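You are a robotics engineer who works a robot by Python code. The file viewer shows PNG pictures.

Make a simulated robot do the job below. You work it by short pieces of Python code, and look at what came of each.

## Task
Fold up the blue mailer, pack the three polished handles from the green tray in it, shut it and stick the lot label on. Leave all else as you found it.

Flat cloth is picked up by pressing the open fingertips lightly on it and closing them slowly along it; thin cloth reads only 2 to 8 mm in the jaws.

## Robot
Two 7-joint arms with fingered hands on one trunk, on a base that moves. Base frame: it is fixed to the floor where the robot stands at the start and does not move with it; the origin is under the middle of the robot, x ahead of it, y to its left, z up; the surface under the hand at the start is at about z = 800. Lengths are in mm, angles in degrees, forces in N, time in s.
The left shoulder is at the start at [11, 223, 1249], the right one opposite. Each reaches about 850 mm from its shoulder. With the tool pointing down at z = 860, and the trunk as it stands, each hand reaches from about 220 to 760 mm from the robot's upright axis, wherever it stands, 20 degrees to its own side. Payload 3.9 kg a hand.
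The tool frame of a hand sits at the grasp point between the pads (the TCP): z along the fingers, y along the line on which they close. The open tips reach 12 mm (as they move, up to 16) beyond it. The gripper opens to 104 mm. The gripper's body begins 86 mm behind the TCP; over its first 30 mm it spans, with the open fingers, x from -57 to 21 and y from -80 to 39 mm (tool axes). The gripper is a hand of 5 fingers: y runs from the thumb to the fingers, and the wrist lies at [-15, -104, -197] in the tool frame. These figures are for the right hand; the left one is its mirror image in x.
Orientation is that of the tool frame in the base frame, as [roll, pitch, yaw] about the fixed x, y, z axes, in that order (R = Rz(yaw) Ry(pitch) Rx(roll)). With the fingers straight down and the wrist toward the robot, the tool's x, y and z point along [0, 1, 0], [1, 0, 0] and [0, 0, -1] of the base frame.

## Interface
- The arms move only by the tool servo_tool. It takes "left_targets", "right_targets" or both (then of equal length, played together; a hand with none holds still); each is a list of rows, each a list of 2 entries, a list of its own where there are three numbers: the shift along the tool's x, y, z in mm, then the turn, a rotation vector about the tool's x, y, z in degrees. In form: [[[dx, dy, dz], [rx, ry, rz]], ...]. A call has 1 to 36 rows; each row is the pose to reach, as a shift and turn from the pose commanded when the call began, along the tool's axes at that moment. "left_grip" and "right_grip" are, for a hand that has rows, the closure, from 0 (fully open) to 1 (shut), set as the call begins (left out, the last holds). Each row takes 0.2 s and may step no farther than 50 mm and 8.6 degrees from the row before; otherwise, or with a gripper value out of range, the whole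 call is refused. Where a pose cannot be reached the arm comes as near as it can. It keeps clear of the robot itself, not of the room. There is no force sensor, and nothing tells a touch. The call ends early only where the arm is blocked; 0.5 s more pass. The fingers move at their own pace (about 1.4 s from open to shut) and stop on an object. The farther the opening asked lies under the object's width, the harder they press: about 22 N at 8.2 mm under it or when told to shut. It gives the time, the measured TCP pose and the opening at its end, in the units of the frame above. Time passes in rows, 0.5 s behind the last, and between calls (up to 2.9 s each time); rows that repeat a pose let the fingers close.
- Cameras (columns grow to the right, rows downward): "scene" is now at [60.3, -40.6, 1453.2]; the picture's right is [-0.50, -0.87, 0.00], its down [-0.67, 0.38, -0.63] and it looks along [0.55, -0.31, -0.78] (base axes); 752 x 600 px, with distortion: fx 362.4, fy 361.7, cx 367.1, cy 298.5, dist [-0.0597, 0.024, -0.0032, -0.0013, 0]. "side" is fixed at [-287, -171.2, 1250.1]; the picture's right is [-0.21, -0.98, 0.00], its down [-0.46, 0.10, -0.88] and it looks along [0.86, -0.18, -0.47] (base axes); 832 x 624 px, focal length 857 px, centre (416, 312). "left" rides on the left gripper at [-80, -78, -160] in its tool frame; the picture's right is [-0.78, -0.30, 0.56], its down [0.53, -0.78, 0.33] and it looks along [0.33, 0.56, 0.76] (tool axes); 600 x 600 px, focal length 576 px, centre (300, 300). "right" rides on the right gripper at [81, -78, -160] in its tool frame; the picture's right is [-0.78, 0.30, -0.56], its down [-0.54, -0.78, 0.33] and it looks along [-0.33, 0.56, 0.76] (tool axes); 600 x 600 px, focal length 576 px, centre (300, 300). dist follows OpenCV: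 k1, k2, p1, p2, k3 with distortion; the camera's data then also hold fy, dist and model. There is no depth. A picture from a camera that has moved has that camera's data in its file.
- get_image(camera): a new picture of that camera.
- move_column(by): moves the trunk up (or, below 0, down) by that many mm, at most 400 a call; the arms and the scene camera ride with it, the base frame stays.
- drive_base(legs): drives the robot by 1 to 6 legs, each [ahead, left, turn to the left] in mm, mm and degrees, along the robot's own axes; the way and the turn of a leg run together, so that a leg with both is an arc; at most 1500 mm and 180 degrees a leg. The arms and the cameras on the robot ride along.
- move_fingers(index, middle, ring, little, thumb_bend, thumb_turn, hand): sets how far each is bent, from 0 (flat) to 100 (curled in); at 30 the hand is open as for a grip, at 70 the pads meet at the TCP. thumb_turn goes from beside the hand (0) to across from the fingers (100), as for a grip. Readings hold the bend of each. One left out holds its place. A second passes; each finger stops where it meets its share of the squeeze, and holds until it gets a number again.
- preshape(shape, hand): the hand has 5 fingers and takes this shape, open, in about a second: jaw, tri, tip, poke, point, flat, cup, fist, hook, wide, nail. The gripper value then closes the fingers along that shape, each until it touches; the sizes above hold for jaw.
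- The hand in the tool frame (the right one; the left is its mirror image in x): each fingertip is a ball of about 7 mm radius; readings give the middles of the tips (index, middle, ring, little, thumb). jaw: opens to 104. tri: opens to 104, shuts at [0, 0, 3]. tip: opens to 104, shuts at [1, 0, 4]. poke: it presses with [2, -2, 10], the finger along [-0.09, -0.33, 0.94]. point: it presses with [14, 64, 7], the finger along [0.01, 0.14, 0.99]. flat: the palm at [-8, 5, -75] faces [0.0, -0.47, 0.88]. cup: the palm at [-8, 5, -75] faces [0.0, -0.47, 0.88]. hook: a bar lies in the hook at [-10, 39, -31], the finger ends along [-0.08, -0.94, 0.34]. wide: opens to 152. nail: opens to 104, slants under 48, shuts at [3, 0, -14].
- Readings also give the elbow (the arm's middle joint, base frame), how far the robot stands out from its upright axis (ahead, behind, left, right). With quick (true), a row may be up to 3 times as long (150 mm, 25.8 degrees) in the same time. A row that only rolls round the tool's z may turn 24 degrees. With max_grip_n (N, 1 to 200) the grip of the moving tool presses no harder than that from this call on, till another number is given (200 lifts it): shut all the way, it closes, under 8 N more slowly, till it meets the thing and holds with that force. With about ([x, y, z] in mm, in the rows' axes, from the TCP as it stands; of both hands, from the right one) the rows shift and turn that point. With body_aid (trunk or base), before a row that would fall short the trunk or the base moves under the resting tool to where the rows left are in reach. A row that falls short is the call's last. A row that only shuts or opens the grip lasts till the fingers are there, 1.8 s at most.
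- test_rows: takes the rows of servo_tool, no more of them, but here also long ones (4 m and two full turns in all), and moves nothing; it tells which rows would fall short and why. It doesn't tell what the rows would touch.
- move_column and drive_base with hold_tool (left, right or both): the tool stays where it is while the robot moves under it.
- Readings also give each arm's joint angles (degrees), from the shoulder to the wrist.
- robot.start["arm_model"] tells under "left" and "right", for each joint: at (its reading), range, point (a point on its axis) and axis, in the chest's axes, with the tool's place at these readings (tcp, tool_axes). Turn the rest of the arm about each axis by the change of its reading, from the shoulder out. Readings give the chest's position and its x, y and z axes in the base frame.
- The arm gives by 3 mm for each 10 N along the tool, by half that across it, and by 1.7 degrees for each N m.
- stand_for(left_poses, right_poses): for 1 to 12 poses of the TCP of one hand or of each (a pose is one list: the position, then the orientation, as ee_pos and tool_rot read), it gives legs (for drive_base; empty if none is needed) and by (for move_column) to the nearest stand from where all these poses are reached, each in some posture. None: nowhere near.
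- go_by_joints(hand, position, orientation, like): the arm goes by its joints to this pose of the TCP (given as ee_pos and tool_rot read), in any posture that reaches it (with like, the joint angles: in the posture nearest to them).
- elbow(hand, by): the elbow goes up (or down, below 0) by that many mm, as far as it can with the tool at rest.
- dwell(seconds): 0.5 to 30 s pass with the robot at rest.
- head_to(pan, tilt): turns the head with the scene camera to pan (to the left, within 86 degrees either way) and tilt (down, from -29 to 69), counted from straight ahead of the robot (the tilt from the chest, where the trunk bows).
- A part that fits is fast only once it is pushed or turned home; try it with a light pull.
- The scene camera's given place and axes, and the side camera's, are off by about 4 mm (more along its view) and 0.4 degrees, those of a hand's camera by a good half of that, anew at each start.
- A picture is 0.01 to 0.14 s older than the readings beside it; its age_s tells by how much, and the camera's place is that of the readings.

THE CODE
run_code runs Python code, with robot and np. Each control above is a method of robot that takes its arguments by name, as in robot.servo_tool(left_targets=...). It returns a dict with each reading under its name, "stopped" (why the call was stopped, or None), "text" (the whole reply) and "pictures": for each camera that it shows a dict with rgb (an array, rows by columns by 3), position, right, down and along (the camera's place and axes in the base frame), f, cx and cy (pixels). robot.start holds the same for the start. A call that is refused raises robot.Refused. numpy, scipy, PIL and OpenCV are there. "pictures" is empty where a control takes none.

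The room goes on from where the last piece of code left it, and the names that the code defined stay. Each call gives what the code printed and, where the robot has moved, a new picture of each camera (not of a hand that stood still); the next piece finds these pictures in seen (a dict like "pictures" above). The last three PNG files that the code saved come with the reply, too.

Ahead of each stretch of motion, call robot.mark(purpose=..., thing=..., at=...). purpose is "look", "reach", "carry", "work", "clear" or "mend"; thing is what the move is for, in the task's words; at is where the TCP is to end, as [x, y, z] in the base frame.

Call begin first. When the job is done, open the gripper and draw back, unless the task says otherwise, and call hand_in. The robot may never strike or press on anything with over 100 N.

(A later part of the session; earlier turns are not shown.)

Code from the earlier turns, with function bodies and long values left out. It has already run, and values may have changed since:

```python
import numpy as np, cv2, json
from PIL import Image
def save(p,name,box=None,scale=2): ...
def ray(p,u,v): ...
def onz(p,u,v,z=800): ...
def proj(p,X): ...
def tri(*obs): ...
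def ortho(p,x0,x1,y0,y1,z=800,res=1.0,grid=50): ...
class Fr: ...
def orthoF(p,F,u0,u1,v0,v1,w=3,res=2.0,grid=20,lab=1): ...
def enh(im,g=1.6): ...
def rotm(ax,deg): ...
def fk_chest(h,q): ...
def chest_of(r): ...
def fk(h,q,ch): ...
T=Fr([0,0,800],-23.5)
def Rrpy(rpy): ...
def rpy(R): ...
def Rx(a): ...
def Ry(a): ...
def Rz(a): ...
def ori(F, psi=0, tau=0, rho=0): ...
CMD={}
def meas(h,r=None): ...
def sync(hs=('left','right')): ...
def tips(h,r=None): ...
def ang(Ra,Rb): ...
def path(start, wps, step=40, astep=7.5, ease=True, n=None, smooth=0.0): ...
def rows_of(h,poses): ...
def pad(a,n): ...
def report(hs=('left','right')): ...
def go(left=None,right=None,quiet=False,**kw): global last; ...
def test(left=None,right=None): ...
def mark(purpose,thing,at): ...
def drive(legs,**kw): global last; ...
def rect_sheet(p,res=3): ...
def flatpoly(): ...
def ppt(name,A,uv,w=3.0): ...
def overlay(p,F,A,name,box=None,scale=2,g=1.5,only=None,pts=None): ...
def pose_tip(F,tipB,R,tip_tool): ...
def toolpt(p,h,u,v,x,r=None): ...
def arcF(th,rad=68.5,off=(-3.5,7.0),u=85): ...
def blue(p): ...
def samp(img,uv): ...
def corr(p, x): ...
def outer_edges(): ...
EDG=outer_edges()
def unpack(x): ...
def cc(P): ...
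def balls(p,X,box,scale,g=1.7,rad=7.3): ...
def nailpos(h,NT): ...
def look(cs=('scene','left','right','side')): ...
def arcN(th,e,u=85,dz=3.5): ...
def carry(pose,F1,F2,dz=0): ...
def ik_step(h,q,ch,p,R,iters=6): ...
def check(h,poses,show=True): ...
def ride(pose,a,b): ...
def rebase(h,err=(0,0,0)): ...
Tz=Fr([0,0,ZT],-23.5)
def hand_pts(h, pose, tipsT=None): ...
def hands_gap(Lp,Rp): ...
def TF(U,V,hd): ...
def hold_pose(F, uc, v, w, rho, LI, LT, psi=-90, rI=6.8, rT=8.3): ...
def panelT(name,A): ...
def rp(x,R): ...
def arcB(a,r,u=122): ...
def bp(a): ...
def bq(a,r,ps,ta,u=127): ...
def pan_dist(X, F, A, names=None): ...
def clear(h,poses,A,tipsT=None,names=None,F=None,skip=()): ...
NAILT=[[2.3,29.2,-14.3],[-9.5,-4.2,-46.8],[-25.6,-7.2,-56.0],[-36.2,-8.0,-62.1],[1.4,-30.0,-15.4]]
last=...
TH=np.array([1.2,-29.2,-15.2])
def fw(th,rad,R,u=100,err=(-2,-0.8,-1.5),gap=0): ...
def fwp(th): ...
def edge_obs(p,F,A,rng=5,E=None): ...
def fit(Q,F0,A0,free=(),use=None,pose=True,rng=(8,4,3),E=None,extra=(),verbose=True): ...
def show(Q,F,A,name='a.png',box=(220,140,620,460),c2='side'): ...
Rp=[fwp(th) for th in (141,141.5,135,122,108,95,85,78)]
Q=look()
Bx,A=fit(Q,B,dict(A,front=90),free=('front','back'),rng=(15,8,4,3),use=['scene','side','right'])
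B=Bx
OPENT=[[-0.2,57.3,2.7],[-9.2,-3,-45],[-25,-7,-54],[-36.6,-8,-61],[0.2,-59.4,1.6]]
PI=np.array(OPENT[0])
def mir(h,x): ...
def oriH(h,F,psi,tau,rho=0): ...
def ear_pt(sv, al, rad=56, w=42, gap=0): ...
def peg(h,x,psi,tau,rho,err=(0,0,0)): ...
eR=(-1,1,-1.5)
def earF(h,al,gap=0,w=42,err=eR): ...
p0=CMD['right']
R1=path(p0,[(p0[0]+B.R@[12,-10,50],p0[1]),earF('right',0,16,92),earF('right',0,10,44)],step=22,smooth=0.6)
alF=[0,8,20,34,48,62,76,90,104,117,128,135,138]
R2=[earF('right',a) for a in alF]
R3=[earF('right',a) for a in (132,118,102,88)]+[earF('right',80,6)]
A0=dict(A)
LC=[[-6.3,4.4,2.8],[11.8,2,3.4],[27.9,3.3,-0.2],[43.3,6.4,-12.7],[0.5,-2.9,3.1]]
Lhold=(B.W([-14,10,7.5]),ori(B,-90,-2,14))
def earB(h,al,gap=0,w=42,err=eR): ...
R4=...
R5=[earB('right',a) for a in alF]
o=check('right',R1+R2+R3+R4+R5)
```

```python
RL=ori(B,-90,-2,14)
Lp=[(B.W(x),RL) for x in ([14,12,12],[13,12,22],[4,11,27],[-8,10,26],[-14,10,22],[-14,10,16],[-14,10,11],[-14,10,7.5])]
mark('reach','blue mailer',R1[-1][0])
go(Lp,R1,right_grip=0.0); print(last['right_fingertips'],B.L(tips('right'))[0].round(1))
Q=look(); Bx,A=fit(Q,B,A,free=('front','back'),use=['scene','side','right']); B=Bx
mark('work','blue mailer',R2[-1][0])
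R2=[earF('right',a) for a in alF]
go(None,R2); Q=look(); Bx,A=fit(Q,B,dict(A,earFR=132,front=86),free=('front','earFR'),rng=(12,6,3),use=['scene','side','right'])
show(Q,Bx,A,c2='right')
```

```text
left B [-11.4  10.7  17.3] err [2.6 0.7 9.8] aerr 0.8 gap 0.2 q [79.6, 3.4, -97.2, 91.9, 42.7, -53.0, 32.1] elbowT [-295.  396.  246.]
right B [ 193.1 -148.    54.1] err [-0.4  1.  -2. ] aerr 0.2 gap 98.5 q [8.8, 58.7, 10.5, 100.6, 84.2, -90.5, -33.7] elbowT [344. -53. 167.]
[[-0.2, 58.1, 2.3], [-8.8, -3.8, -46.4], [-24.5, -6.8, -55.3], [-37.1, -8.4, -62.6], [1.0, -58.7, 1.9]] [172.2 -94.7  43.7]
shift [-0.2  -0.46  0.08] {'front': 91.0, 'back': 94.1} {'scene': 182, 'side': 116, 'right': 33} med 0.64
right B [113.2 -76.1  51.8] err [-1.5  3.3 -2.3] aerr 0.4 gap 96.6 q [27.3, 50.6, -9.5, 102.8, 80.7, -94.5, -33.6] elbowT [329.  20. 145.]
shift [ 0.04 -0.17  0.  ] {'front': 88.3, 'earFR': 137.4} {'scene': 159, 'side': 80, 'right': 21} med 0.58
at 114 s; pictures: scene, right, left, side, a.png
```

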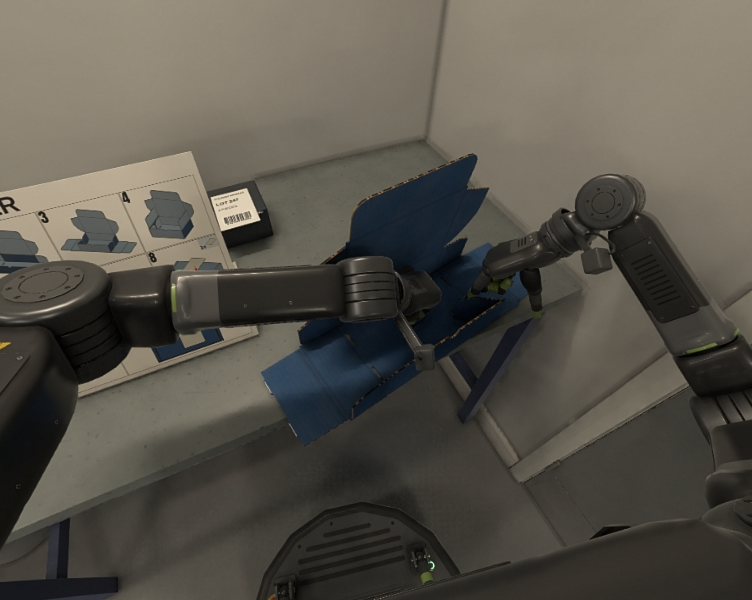

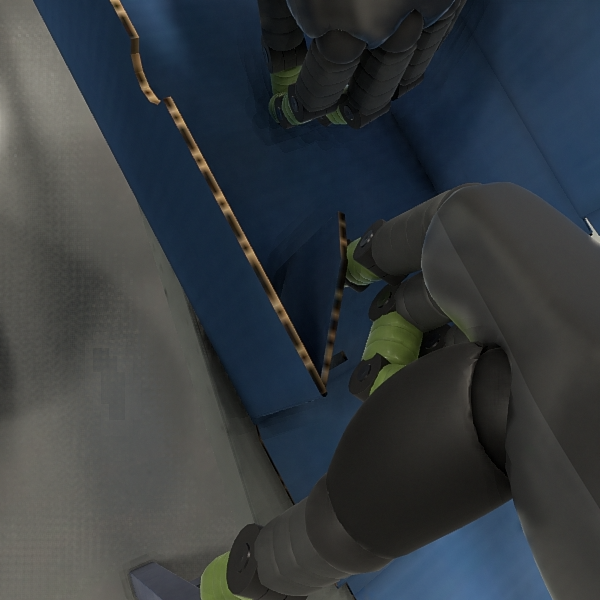

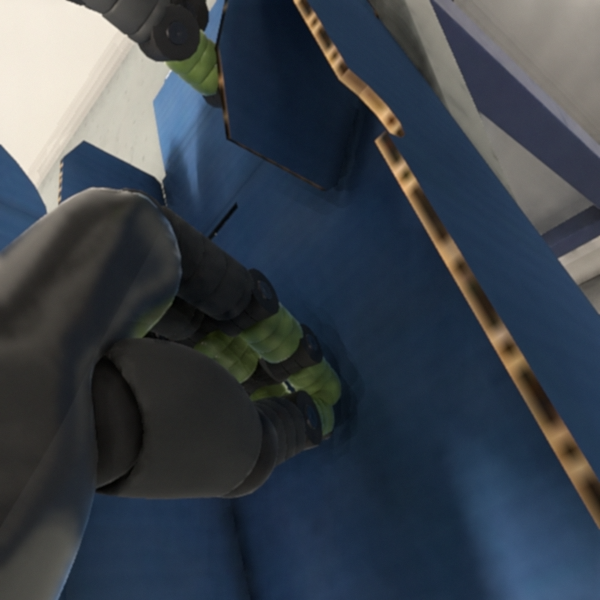

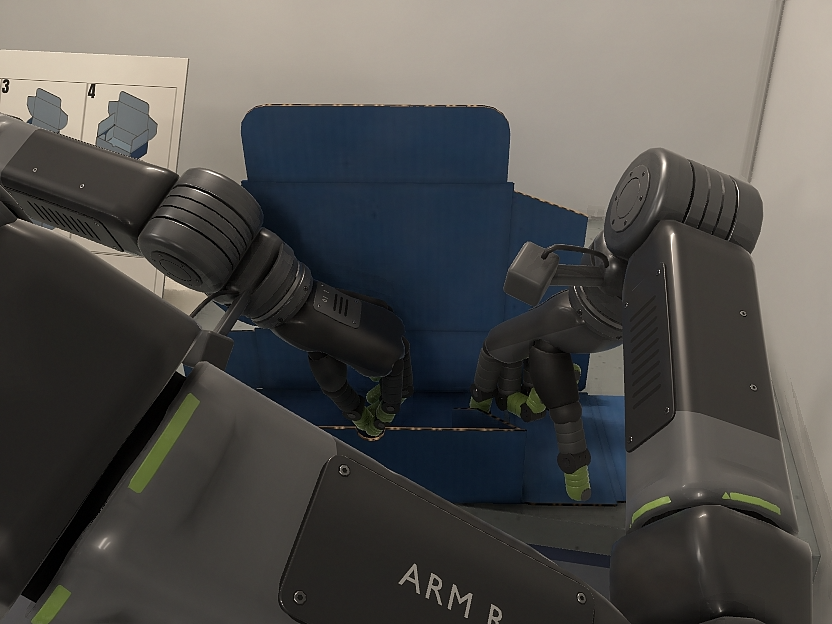

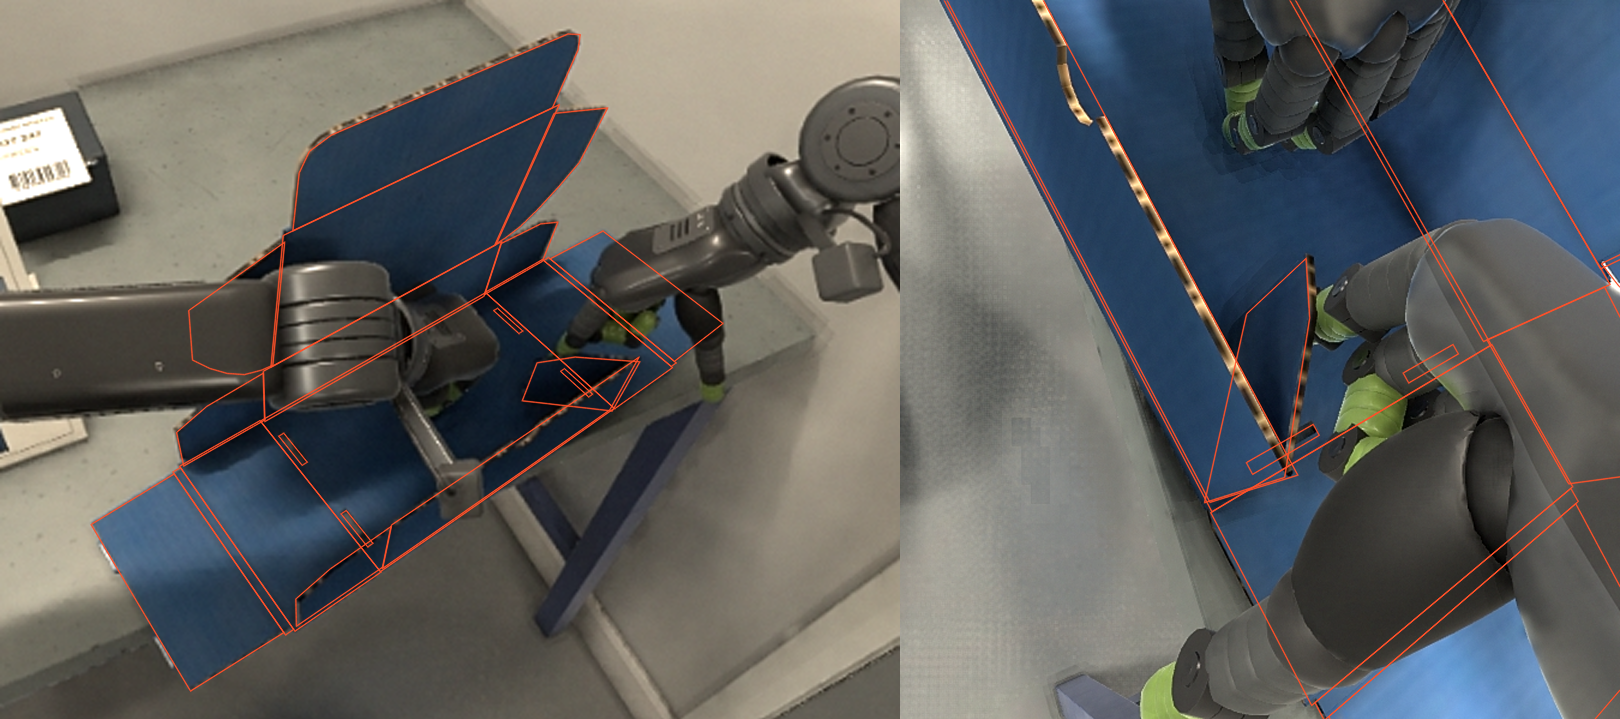

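```python
R3=[earF('right',a) for a in (132,118,102,88)]+[earF('right',80,6)]
R4=path(R3[-1],[peg('right',[190,10,48],15,5,10,eR),peg('right',[210,62,46],6,4,12,eR),peg('right',[206,96,44],6,4,12,eR),earB('right',0,8)],step=24,smooth=0.3)
mark('reach','blue mailer',R4[-1][0])
go(None,R3+R4); Q=look(); Bx,A=fit(Q,B,dict(A,earFR=92,front=91),free=('front','earFR','back'),rng=(15,8,4,3),use=['scene','side','left'])
show(Q,Bx,A,c2='left'); print(B.L(tips('right'))[0].round(1))
```

```text
right B [187.5  37.   47.3] err [ 0.3  1.1 -2.8] aerr 0.4 gap 98.4 q [43.3, 40.8, -14.4, 77.6, 67.5, -84.7, -20.6] elbowT [308. 100. 152.]
shift [0.1  0.69 0.04] {'front': 86.9, 'earFR': 93.4, 'back': 94.3} {'scene': 173, 'side': 76, 'left': 49} med 0.59
[178.3  94.2  41.8]
at 118 s; pictures: scene, right, side, a.png
```

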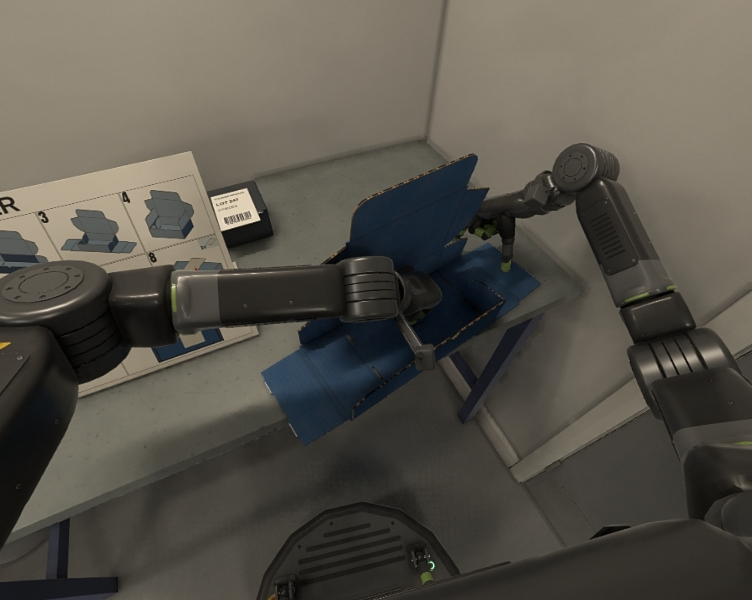

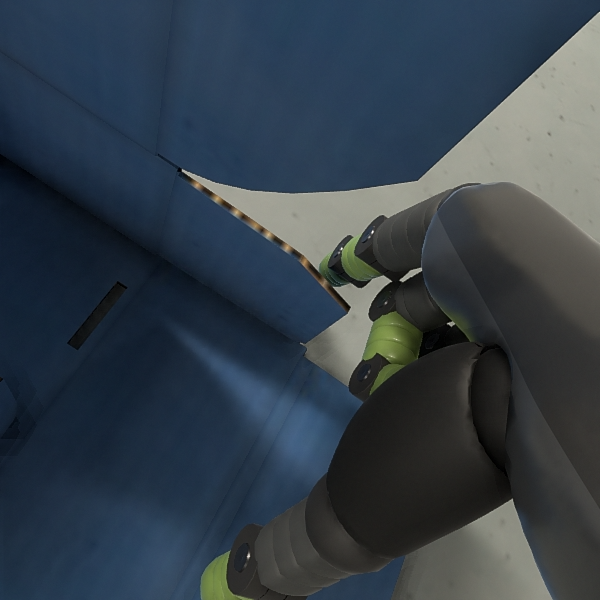

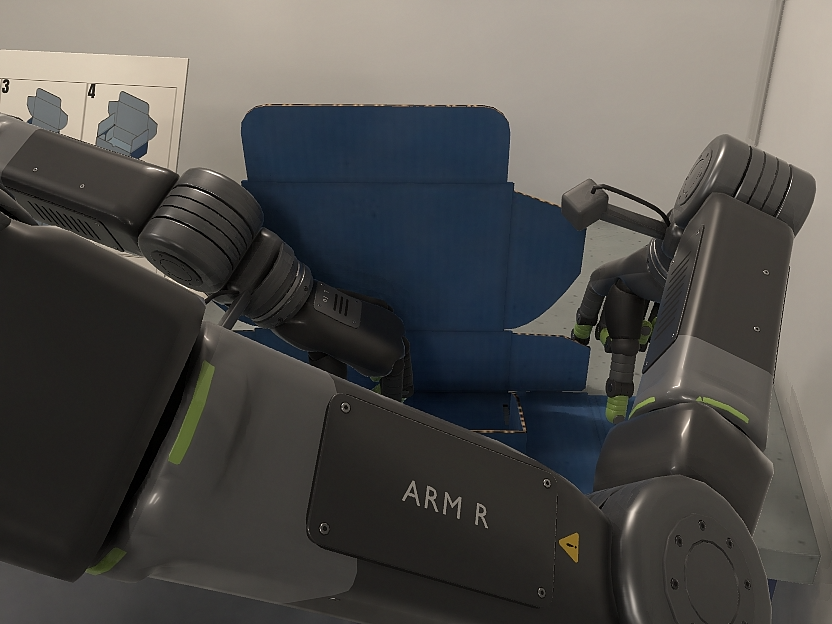

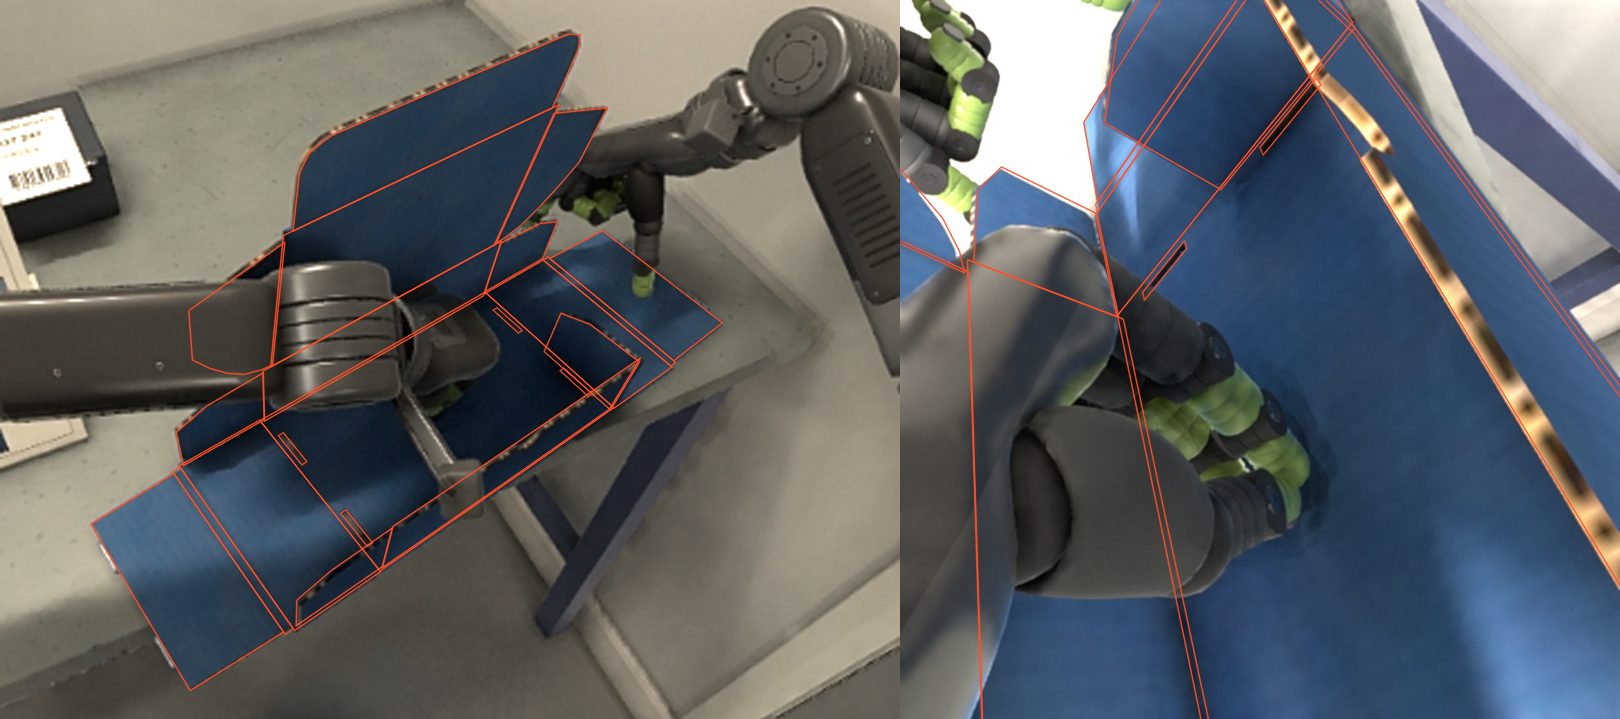

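```python
alB=[0,8,20,34,48,62,76,90,104,117,128,134,136]
R5=[earB('right',a,err=(0,1.5,-2.5)) for a in alB]
mark('work','blue mailer',R5[-1][0])
go(None,R5); Q=look(); Bx,A=fit(Q,B,dict(A,earBR=134,back=90),free=('back','earBR','lid'),rng=(12,6,3),use=['scene','side','right','left'])
show(Q,Bx,A,c2='right')
```

```text
right B [117.5 -17.   41. ] err [ 3.9  0.2 -2.2] aerr 1.7 gap 91.9 q [28.2, 43.7, -7.4, 94.3, 80.6, -85.5, -39.9] elbowT [311.  40. 126.]
shift [-0.59  2.89 -4.93] {'back': 92.6, 'earBR': 133.1, 'lid': 1.6} {'scene': 26, 'side': 19, 'right': 1, 'left': 1} med 1.23
at 123 s; pictures: scene, right, side, a.png
```

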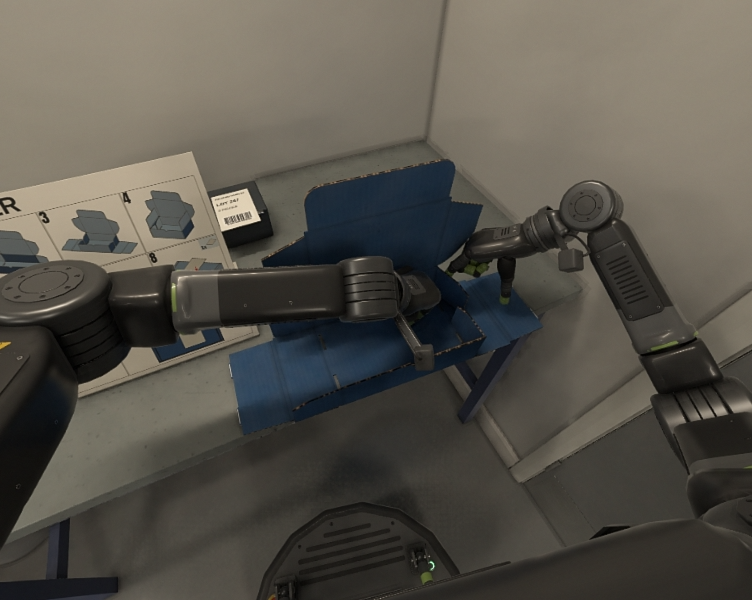

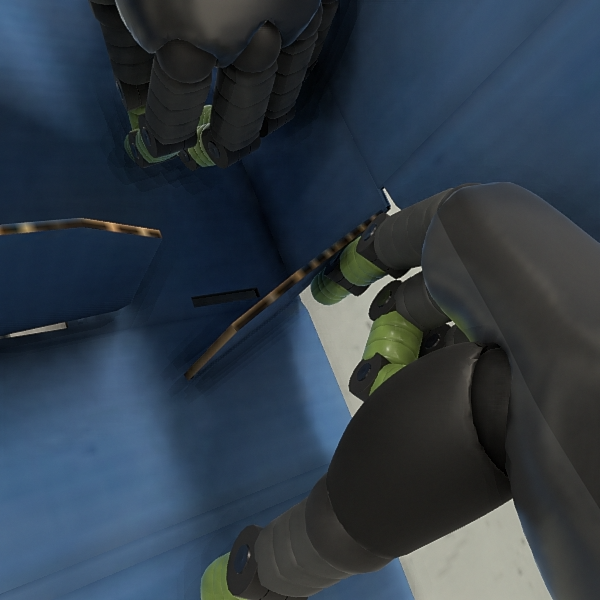

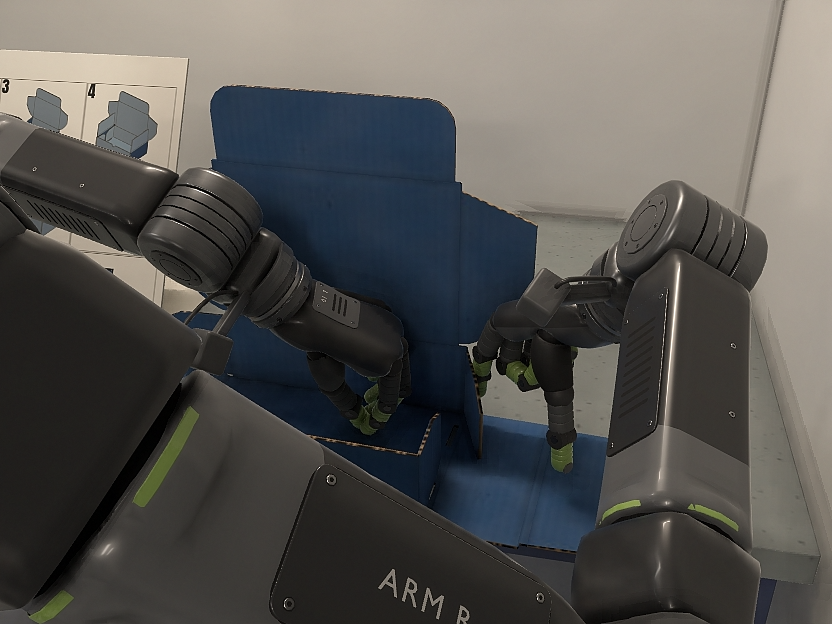

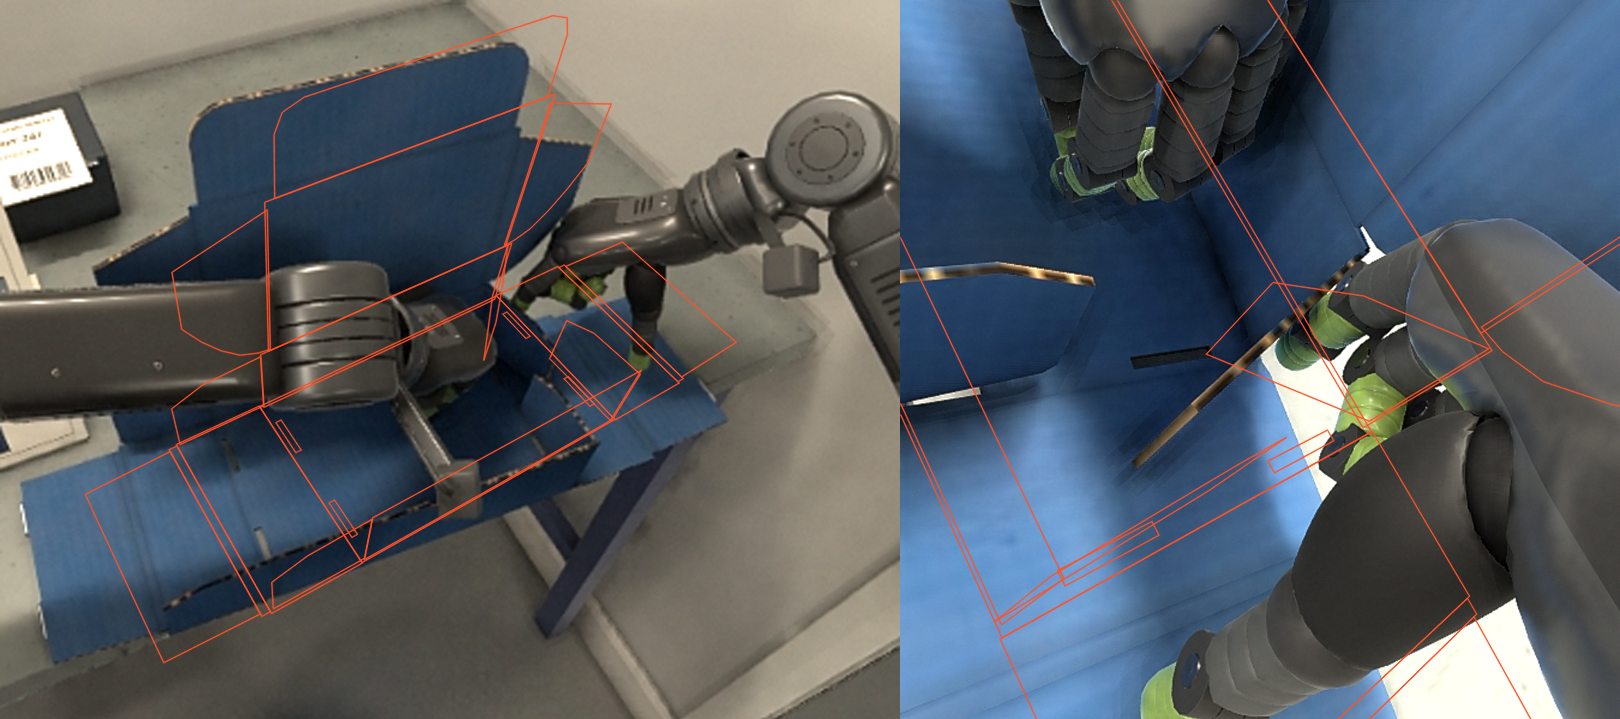

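```python
ex=[('scene','inL',(-267,-71.5),(244.5,434.5)),('scene','inL',(-267,71.5),(229.5,354.5)),('scene','inR',(267,-71.5),(542.5,327))]
Fi=Fr(B.W([-35,-15,0]),B.hd-12)
Bx,A1=fit(Q,Fi,dict(A,back=93,lid=3,earBR=70,front=88,earFR=93),free=(),rng=(1,),use=['scene'],E=EDG[:1],extra=ex)
Bx,A1=fit(Q,Bx,A1,free=('back','lid','earBR','front'),rng=(15,8,4,3),use=['scene','side','right','left'])
show(Q,Bx,A1,c2='right',box=(180,140,580,460)); print(T.L(Bx.o),Bx.hd,Bx.L(tips('right'))[0].round(1),Bx.L(tips('left')).round(1)); report()
Image.fromarray(enh(orthoF(Q['scene'],Tz,-300,0,300,560,0,3,grid=20),1.5)).save('b.png')
```

```text
shift [-21.2    6.66  -2.53] {} {'scene': 0} med 0.53
shift [-1.61  0.92  0.1 ] {'back': 90.7, 'lid': 1.0, 'earBR': 71.3, 'front': 86.3} {'scene': 178, 'side': 90, 'right': 24, 'left': 34} med 0.52
[ 67.34317259 369.68528694  -1.58637419] -27.976760839580095 [132.4  57.7  39.3] [[39.6 22.1 13.3]
 [37.5 39.9 15.8]
 [33.7 53.4 23.3]
 [33.1 64.9 39.3]
 [32.6 27.8 13.6]]
left B [-13.   13.5  16.2] err [0.8 3.  8.7] aerr 0.3 gap 0.2 q [79.8, 3.6, -97.3, 92.0, 43.0, -53.4, 31.9] elbowT [-293.  396.  254.]
right B [117.5 -17.   41. ] err [ 3.9  0.2 -2.2] aerr 1.7 gap 91.9 q [28.2, 43.7, -7.4, 94.3, 80.6, -85.5, -39.9] elbowT [311.  40. 126.]
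at 123 s; pictures: a.png, b.png
```

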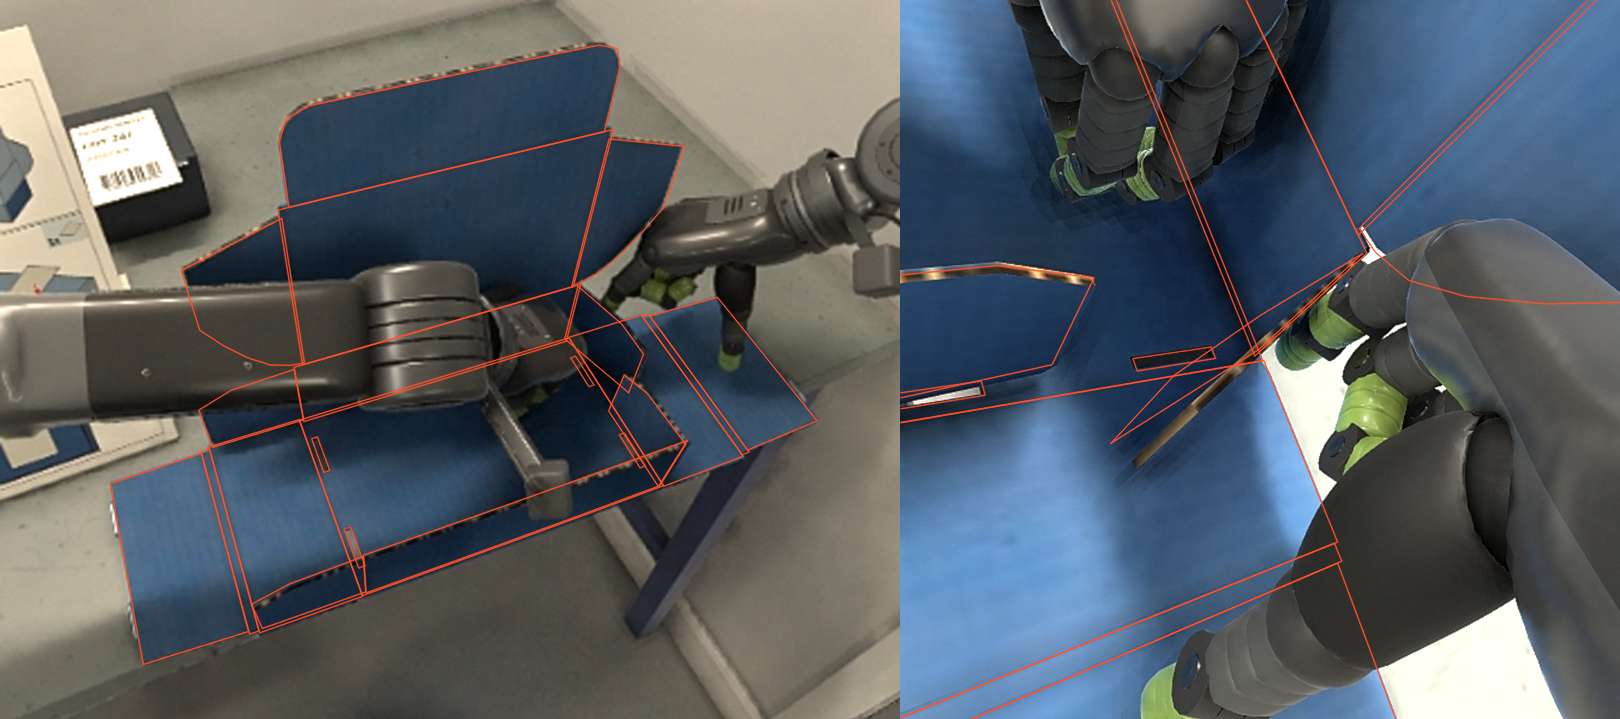

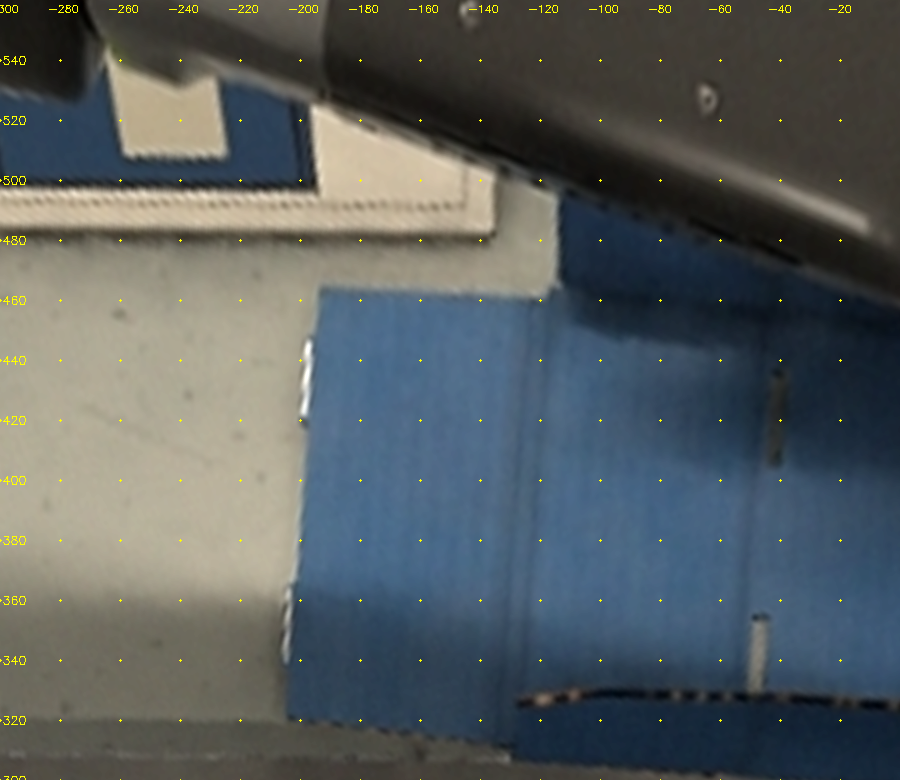

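```python
B=Bx; A=dict(A1)
x0=B.L(CMD['right'][0]+CMD['right'][1]@PI); print(x0)
eR=(0,1.5,-2.5)
def earB(h,al,gap=0,w=35,err=eR,rad=58): return peg(h,ear_pt(1,al,rad,w,gap),6+28*al/135,4-8*al/135,14-6*al/135,err)
R1=path(CMD['right'],[(CMD['right'][0]+B.R@[16,7,0],CMD['right'][1]),earB('right',22,3)],step=12,smooth=0.5)
RL=ori(B,-90,-2,14); p0=CMD['left']
Lp=[p0]*3+[(p0[0]+[0,0,7],p0[1])]+path((p0[0]+[0,0,7],p0[1]),[(p0[0]+[0,0,20],p0[1]),(B.W([-16,6,27]),RL)],step=22,ease=False,smooth=0.5)+[(B.W([-16,6,w]),RL) for w in (21,15,10,5.5)]
print(clear('left',Lp,A,LC),len(R1),len(Lp))
mark('mend','blue mailer',R1[-1][0])
go(Lp,R1); Q=look(); Bx,A=fit(Q,B,dict(A,earBR=35,back=92),free=('back','earBR','lid'),rng=(20,12,6,3),use=['scene','side','right','left'])
show(Q,Bx,A,c2='right',box=(180,140,580,460))
```

```text
[124.69048289  66.41764912  44.5       ]
{'floor': (-8.3, 11, 23), 'lid': (1.9, 3, 18), 'back': (2.1, 2, 18), 'earFR': (25.3, 0, 15), 'dustR': (32.9, 3, 17)} 8 12
left B [-12.1   7.   17.1] err [ 3.9  1.  11.6] aerr 0.9 gap 0.2 q [82.0, 14.0, -100.2, 101.9, 50.5, -43.7, 17.1] elbowT [-356.  405.  264.]
right B [183.7   7.8  41.5] err [-1.8 -0.6 -1.3] aerr 0.5 gap 97.4 q [17.8, 46.6, -1.4, 107.5, 65.2, -80.3, 0.6] elbowT [312.  -4. 123.]
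shift [ 0.03 -0.52  0.03] {'back': 90.3, 'earBR': 45.4, 'lid': 1.6} {'scene': 165, 'side': 119, 'right': 33, 'left': 32} med 0.64
at 129 s; pictures: scene, right, left, side, a.png
```

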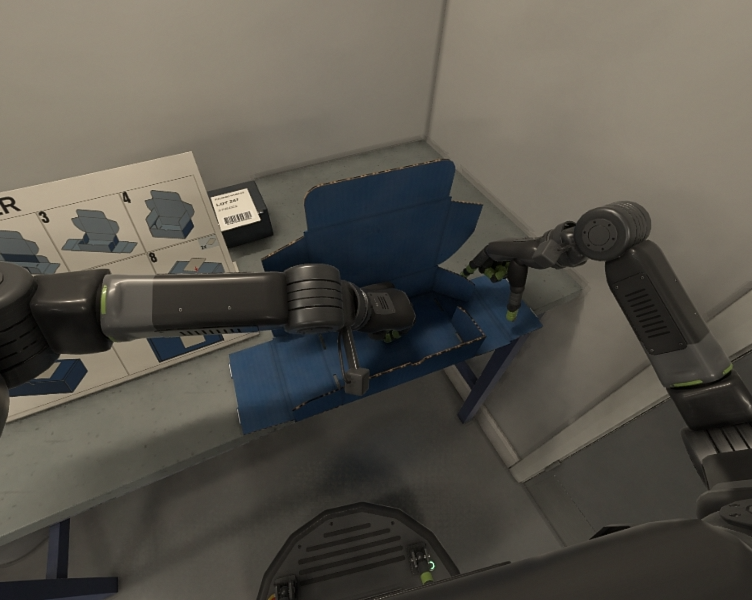

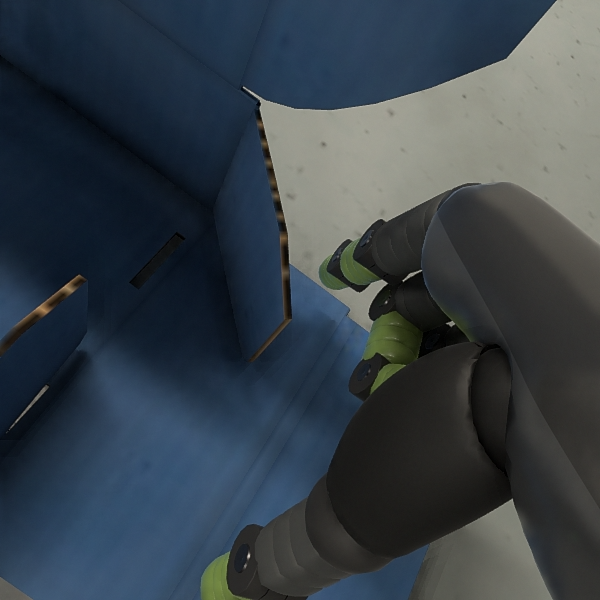

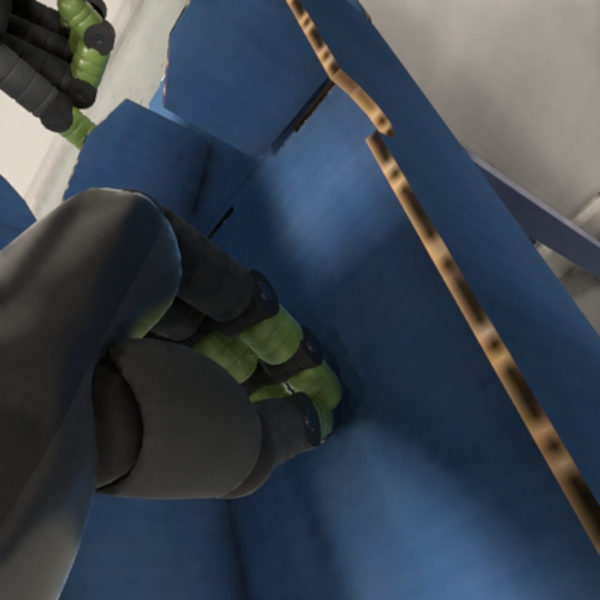

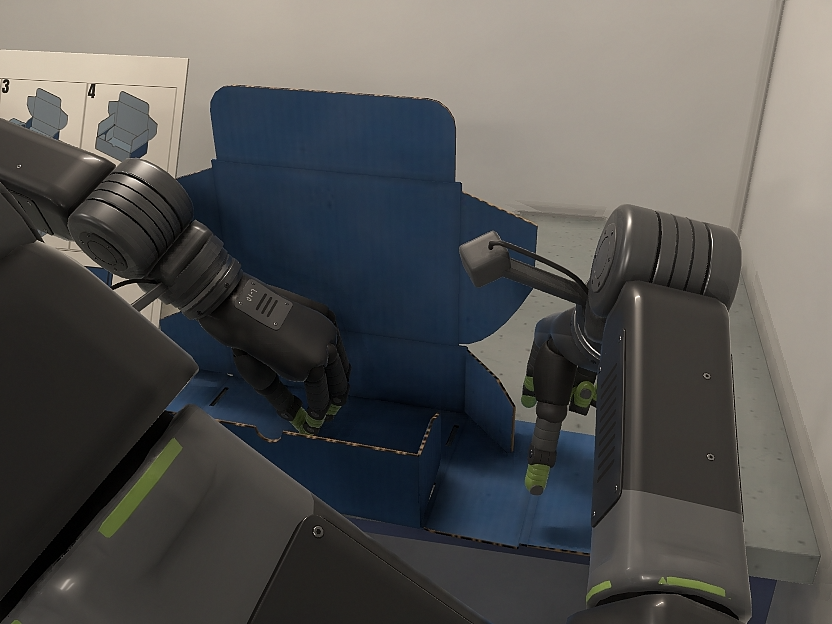

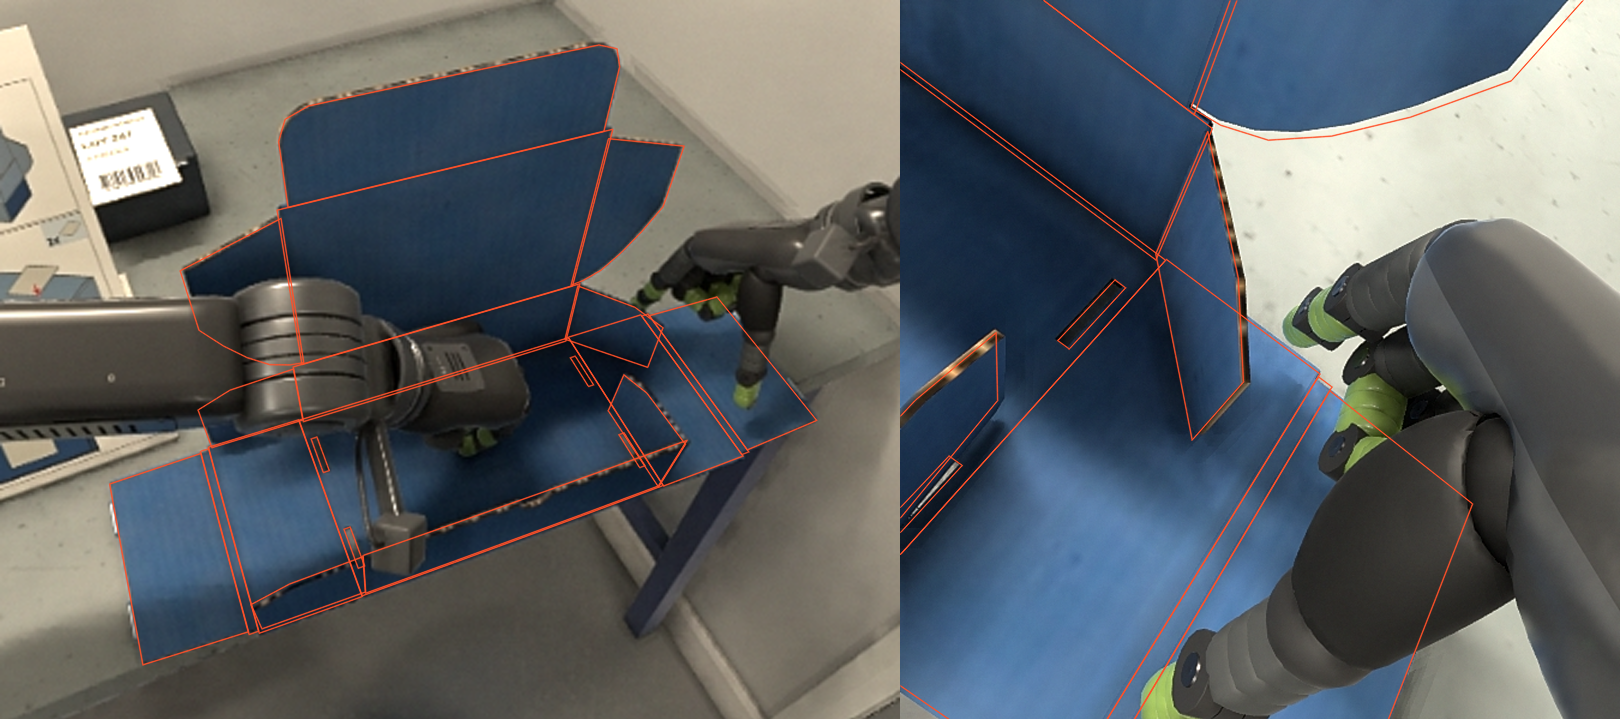

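```python
B=Bx; eR=(-1,0.5,-1.8)
wB=lambda a:33+11*np.clip((a-40)/60,0,1)
R5=[earB('right',a,w=wB(a),err=eR) for a in (30,42,54,66,78,90,99,102)]
mark('work','blue mailer',R5[-1][0])
go(None,R5); Q=look(); Bx,A=fit(Q,B,dict(A,earBR=100),free=('back','earBR'),rng=(15,8,4,3),use=['scene','side','right','left'])
mv=np.linalg.norm(Bx.o-B.o)+abs(Bx.hd-B.hd)*3; print(mv)
if mv<5 and A['earBR']>92:
    B=Bx; R5=[earB('right',a,w=44,err=eR) for a in (108,118,127,133,135.5)]
    go(None,R5); Q=look(); Bx,A=fit(Q,B,dict(A,earBR=134,back=88),free=('back','earBR'),rng=(12,6,3),use=['scene','side','right','left'])
show(Q,Bx,A,c2='right',box=(180,140,580,460))
```

```text
right B [137.9 -31.5  46.9] err [-1.4  1.5  0.4] aerr 0.1 gap 97.3 q [9.7, 47.3, 1.7, 118.1, 70.6, -78.7, -9.7] elbowT [308. -37. 116.]
shift [ 0.15  0.13 -0.03] {'back': 90.0, 'earBR': 102.1} {'scene': 155, 'side': 112, 'right': 15, 'left': 31} med 0.77
0.27607218127544886
right B [110.7 -17.8  42.5] err [-2.7  0.1 -2. ] aerr 0.2 gap 96.8 q [14.2, 45.1, -3.8, 116.6, 70.8, -78.1, -14.8] elbowT [304. -16. 106.]
shift [0.57 0.28 0.29] {'back': 88.3, 'earBR': 140.9} {'scene': 161, 'side': 102, 'right': 31, 'left': 31} med 0.82
at 137 s; pictures: scene, right, side, a.png
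```

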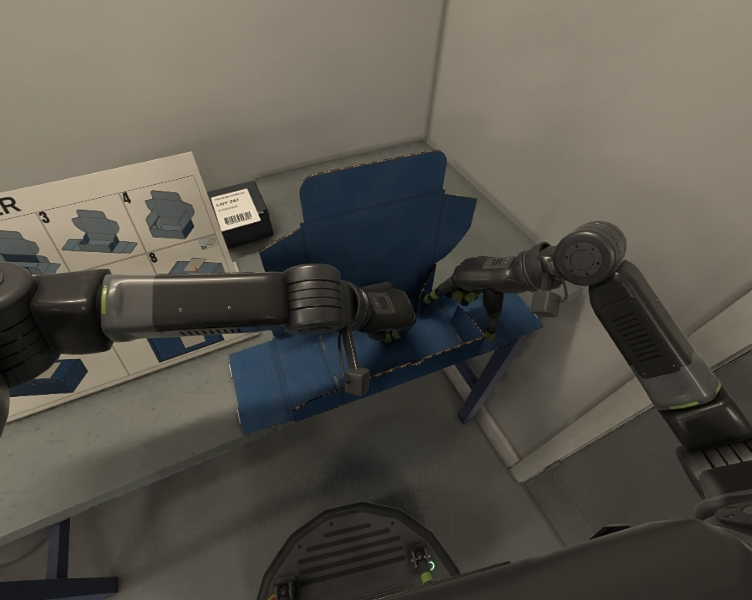

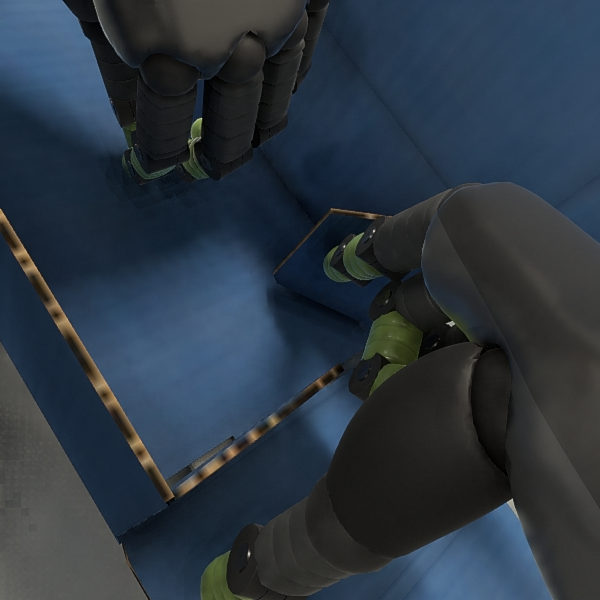

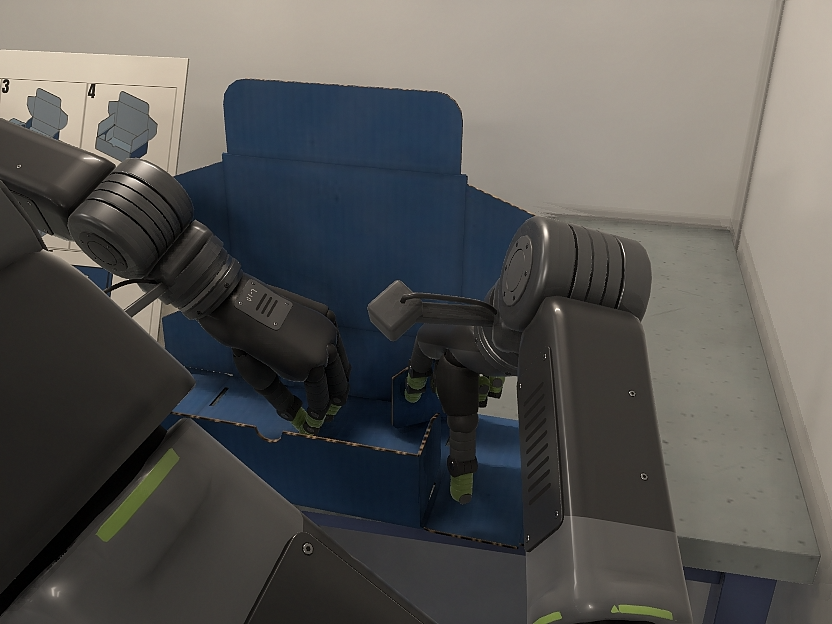

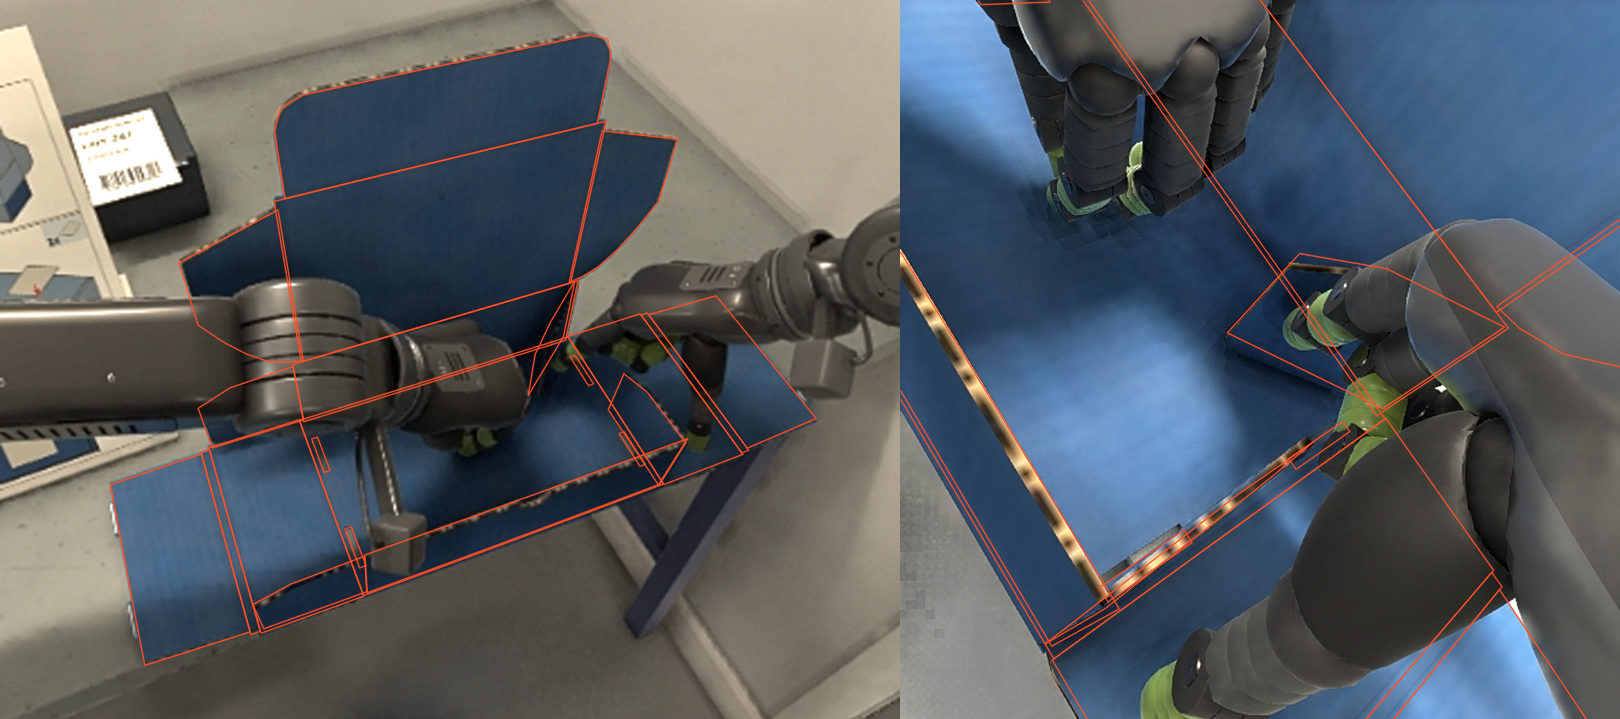

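```python
B=Bx
R3=[earB('right',a,w=44,err=eR) for a in (130,116,100,86)]+[earB('right',78,6,w=46,err=eR)]
RR=ori(B,30,-30); NAILT[4]=TH.tolist()
R4=path(R3[-1],[peg('right',[195,-15,62],25,-10,6,eR),pose_tip(B,[262,-98,45],RR,TH)],step=30,smooth=0.6)
RL=ori(B,-90,-2,14); p0=CMD['left']
Lp=[p0]*5+[(p0[0]+[0,0,9],p0[1]),(p0[0]+B.R@[-3,0,20],p0[1]),(B.W([-38,5,27]),RL),(B.W([-55,4,25]),RL)]+[(B.W([-58,4,w]),RL) for w in (20,14,9,5.5)]
print(clear('right',R3[3:]+R4,dict(A,earBR=97),OPENT),len(R3+R4),len(Lp)); check('right',R3+R4)
mark('reach','blue mailer',R4[-1][0])
go(Lp,R3+R4); Q=look(); Bx,A=fit(Q,B,dict(A,earBR=97,back=90),free=('back','earBR','earFR','front'),rng=(15,8,4,3),use=['scene','side','right','left'])
show(Q,Bx,A,c2='left',box=(180,140,580,460))
```

```text
{'earBR': (12.1, 0, 19), 'earFR': (23.8, 0, 19), 'outR': (34.7, 0, 23), 'inR': (35.1, 8, 23), 'floor': (37.1, 0, 19)} 12 13
right elbowT end [ 243. -125.   84.] max U 313 worst U 390 min z 84 wrist maxU 405 reach 364..409
   q end [-12.  36.  35. 107.  97. -69. -58.] min [-13.  36.  -2. 107.  71. -79. -58.] max [ 13.  50.  35. 117.  97. -69.  -9.]
left B [-53.6   3.6  18. ] err [ 4.4 -0.4 12.5] aerr 0.9 gap 0.2 q [82.2, 21.2, -101.1, 108.7, 49.2, -43.2, 17.2] elbowT [-396.  408.  268.]
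right B [245.  -68.5  44.6] err [-1.6  0.4 -1.9] aerr 0.4 gap 92.2 q [-12.1, 34.7, 35.6, 107.6, 95.4, -69.6, -58.0] elbowT [ 238. -124.   78.]
shift [-0.35  0.9  -0.3 ] {'back': 85.3, 'earBR': 102.5, 'earFR': 93.8, 'front': 86.1} {'scene': 157, 'side': 148, 'right': 45, 'left': 40} med 0.65
at 142 s; pictures: scene, right, left, side, a.png
```

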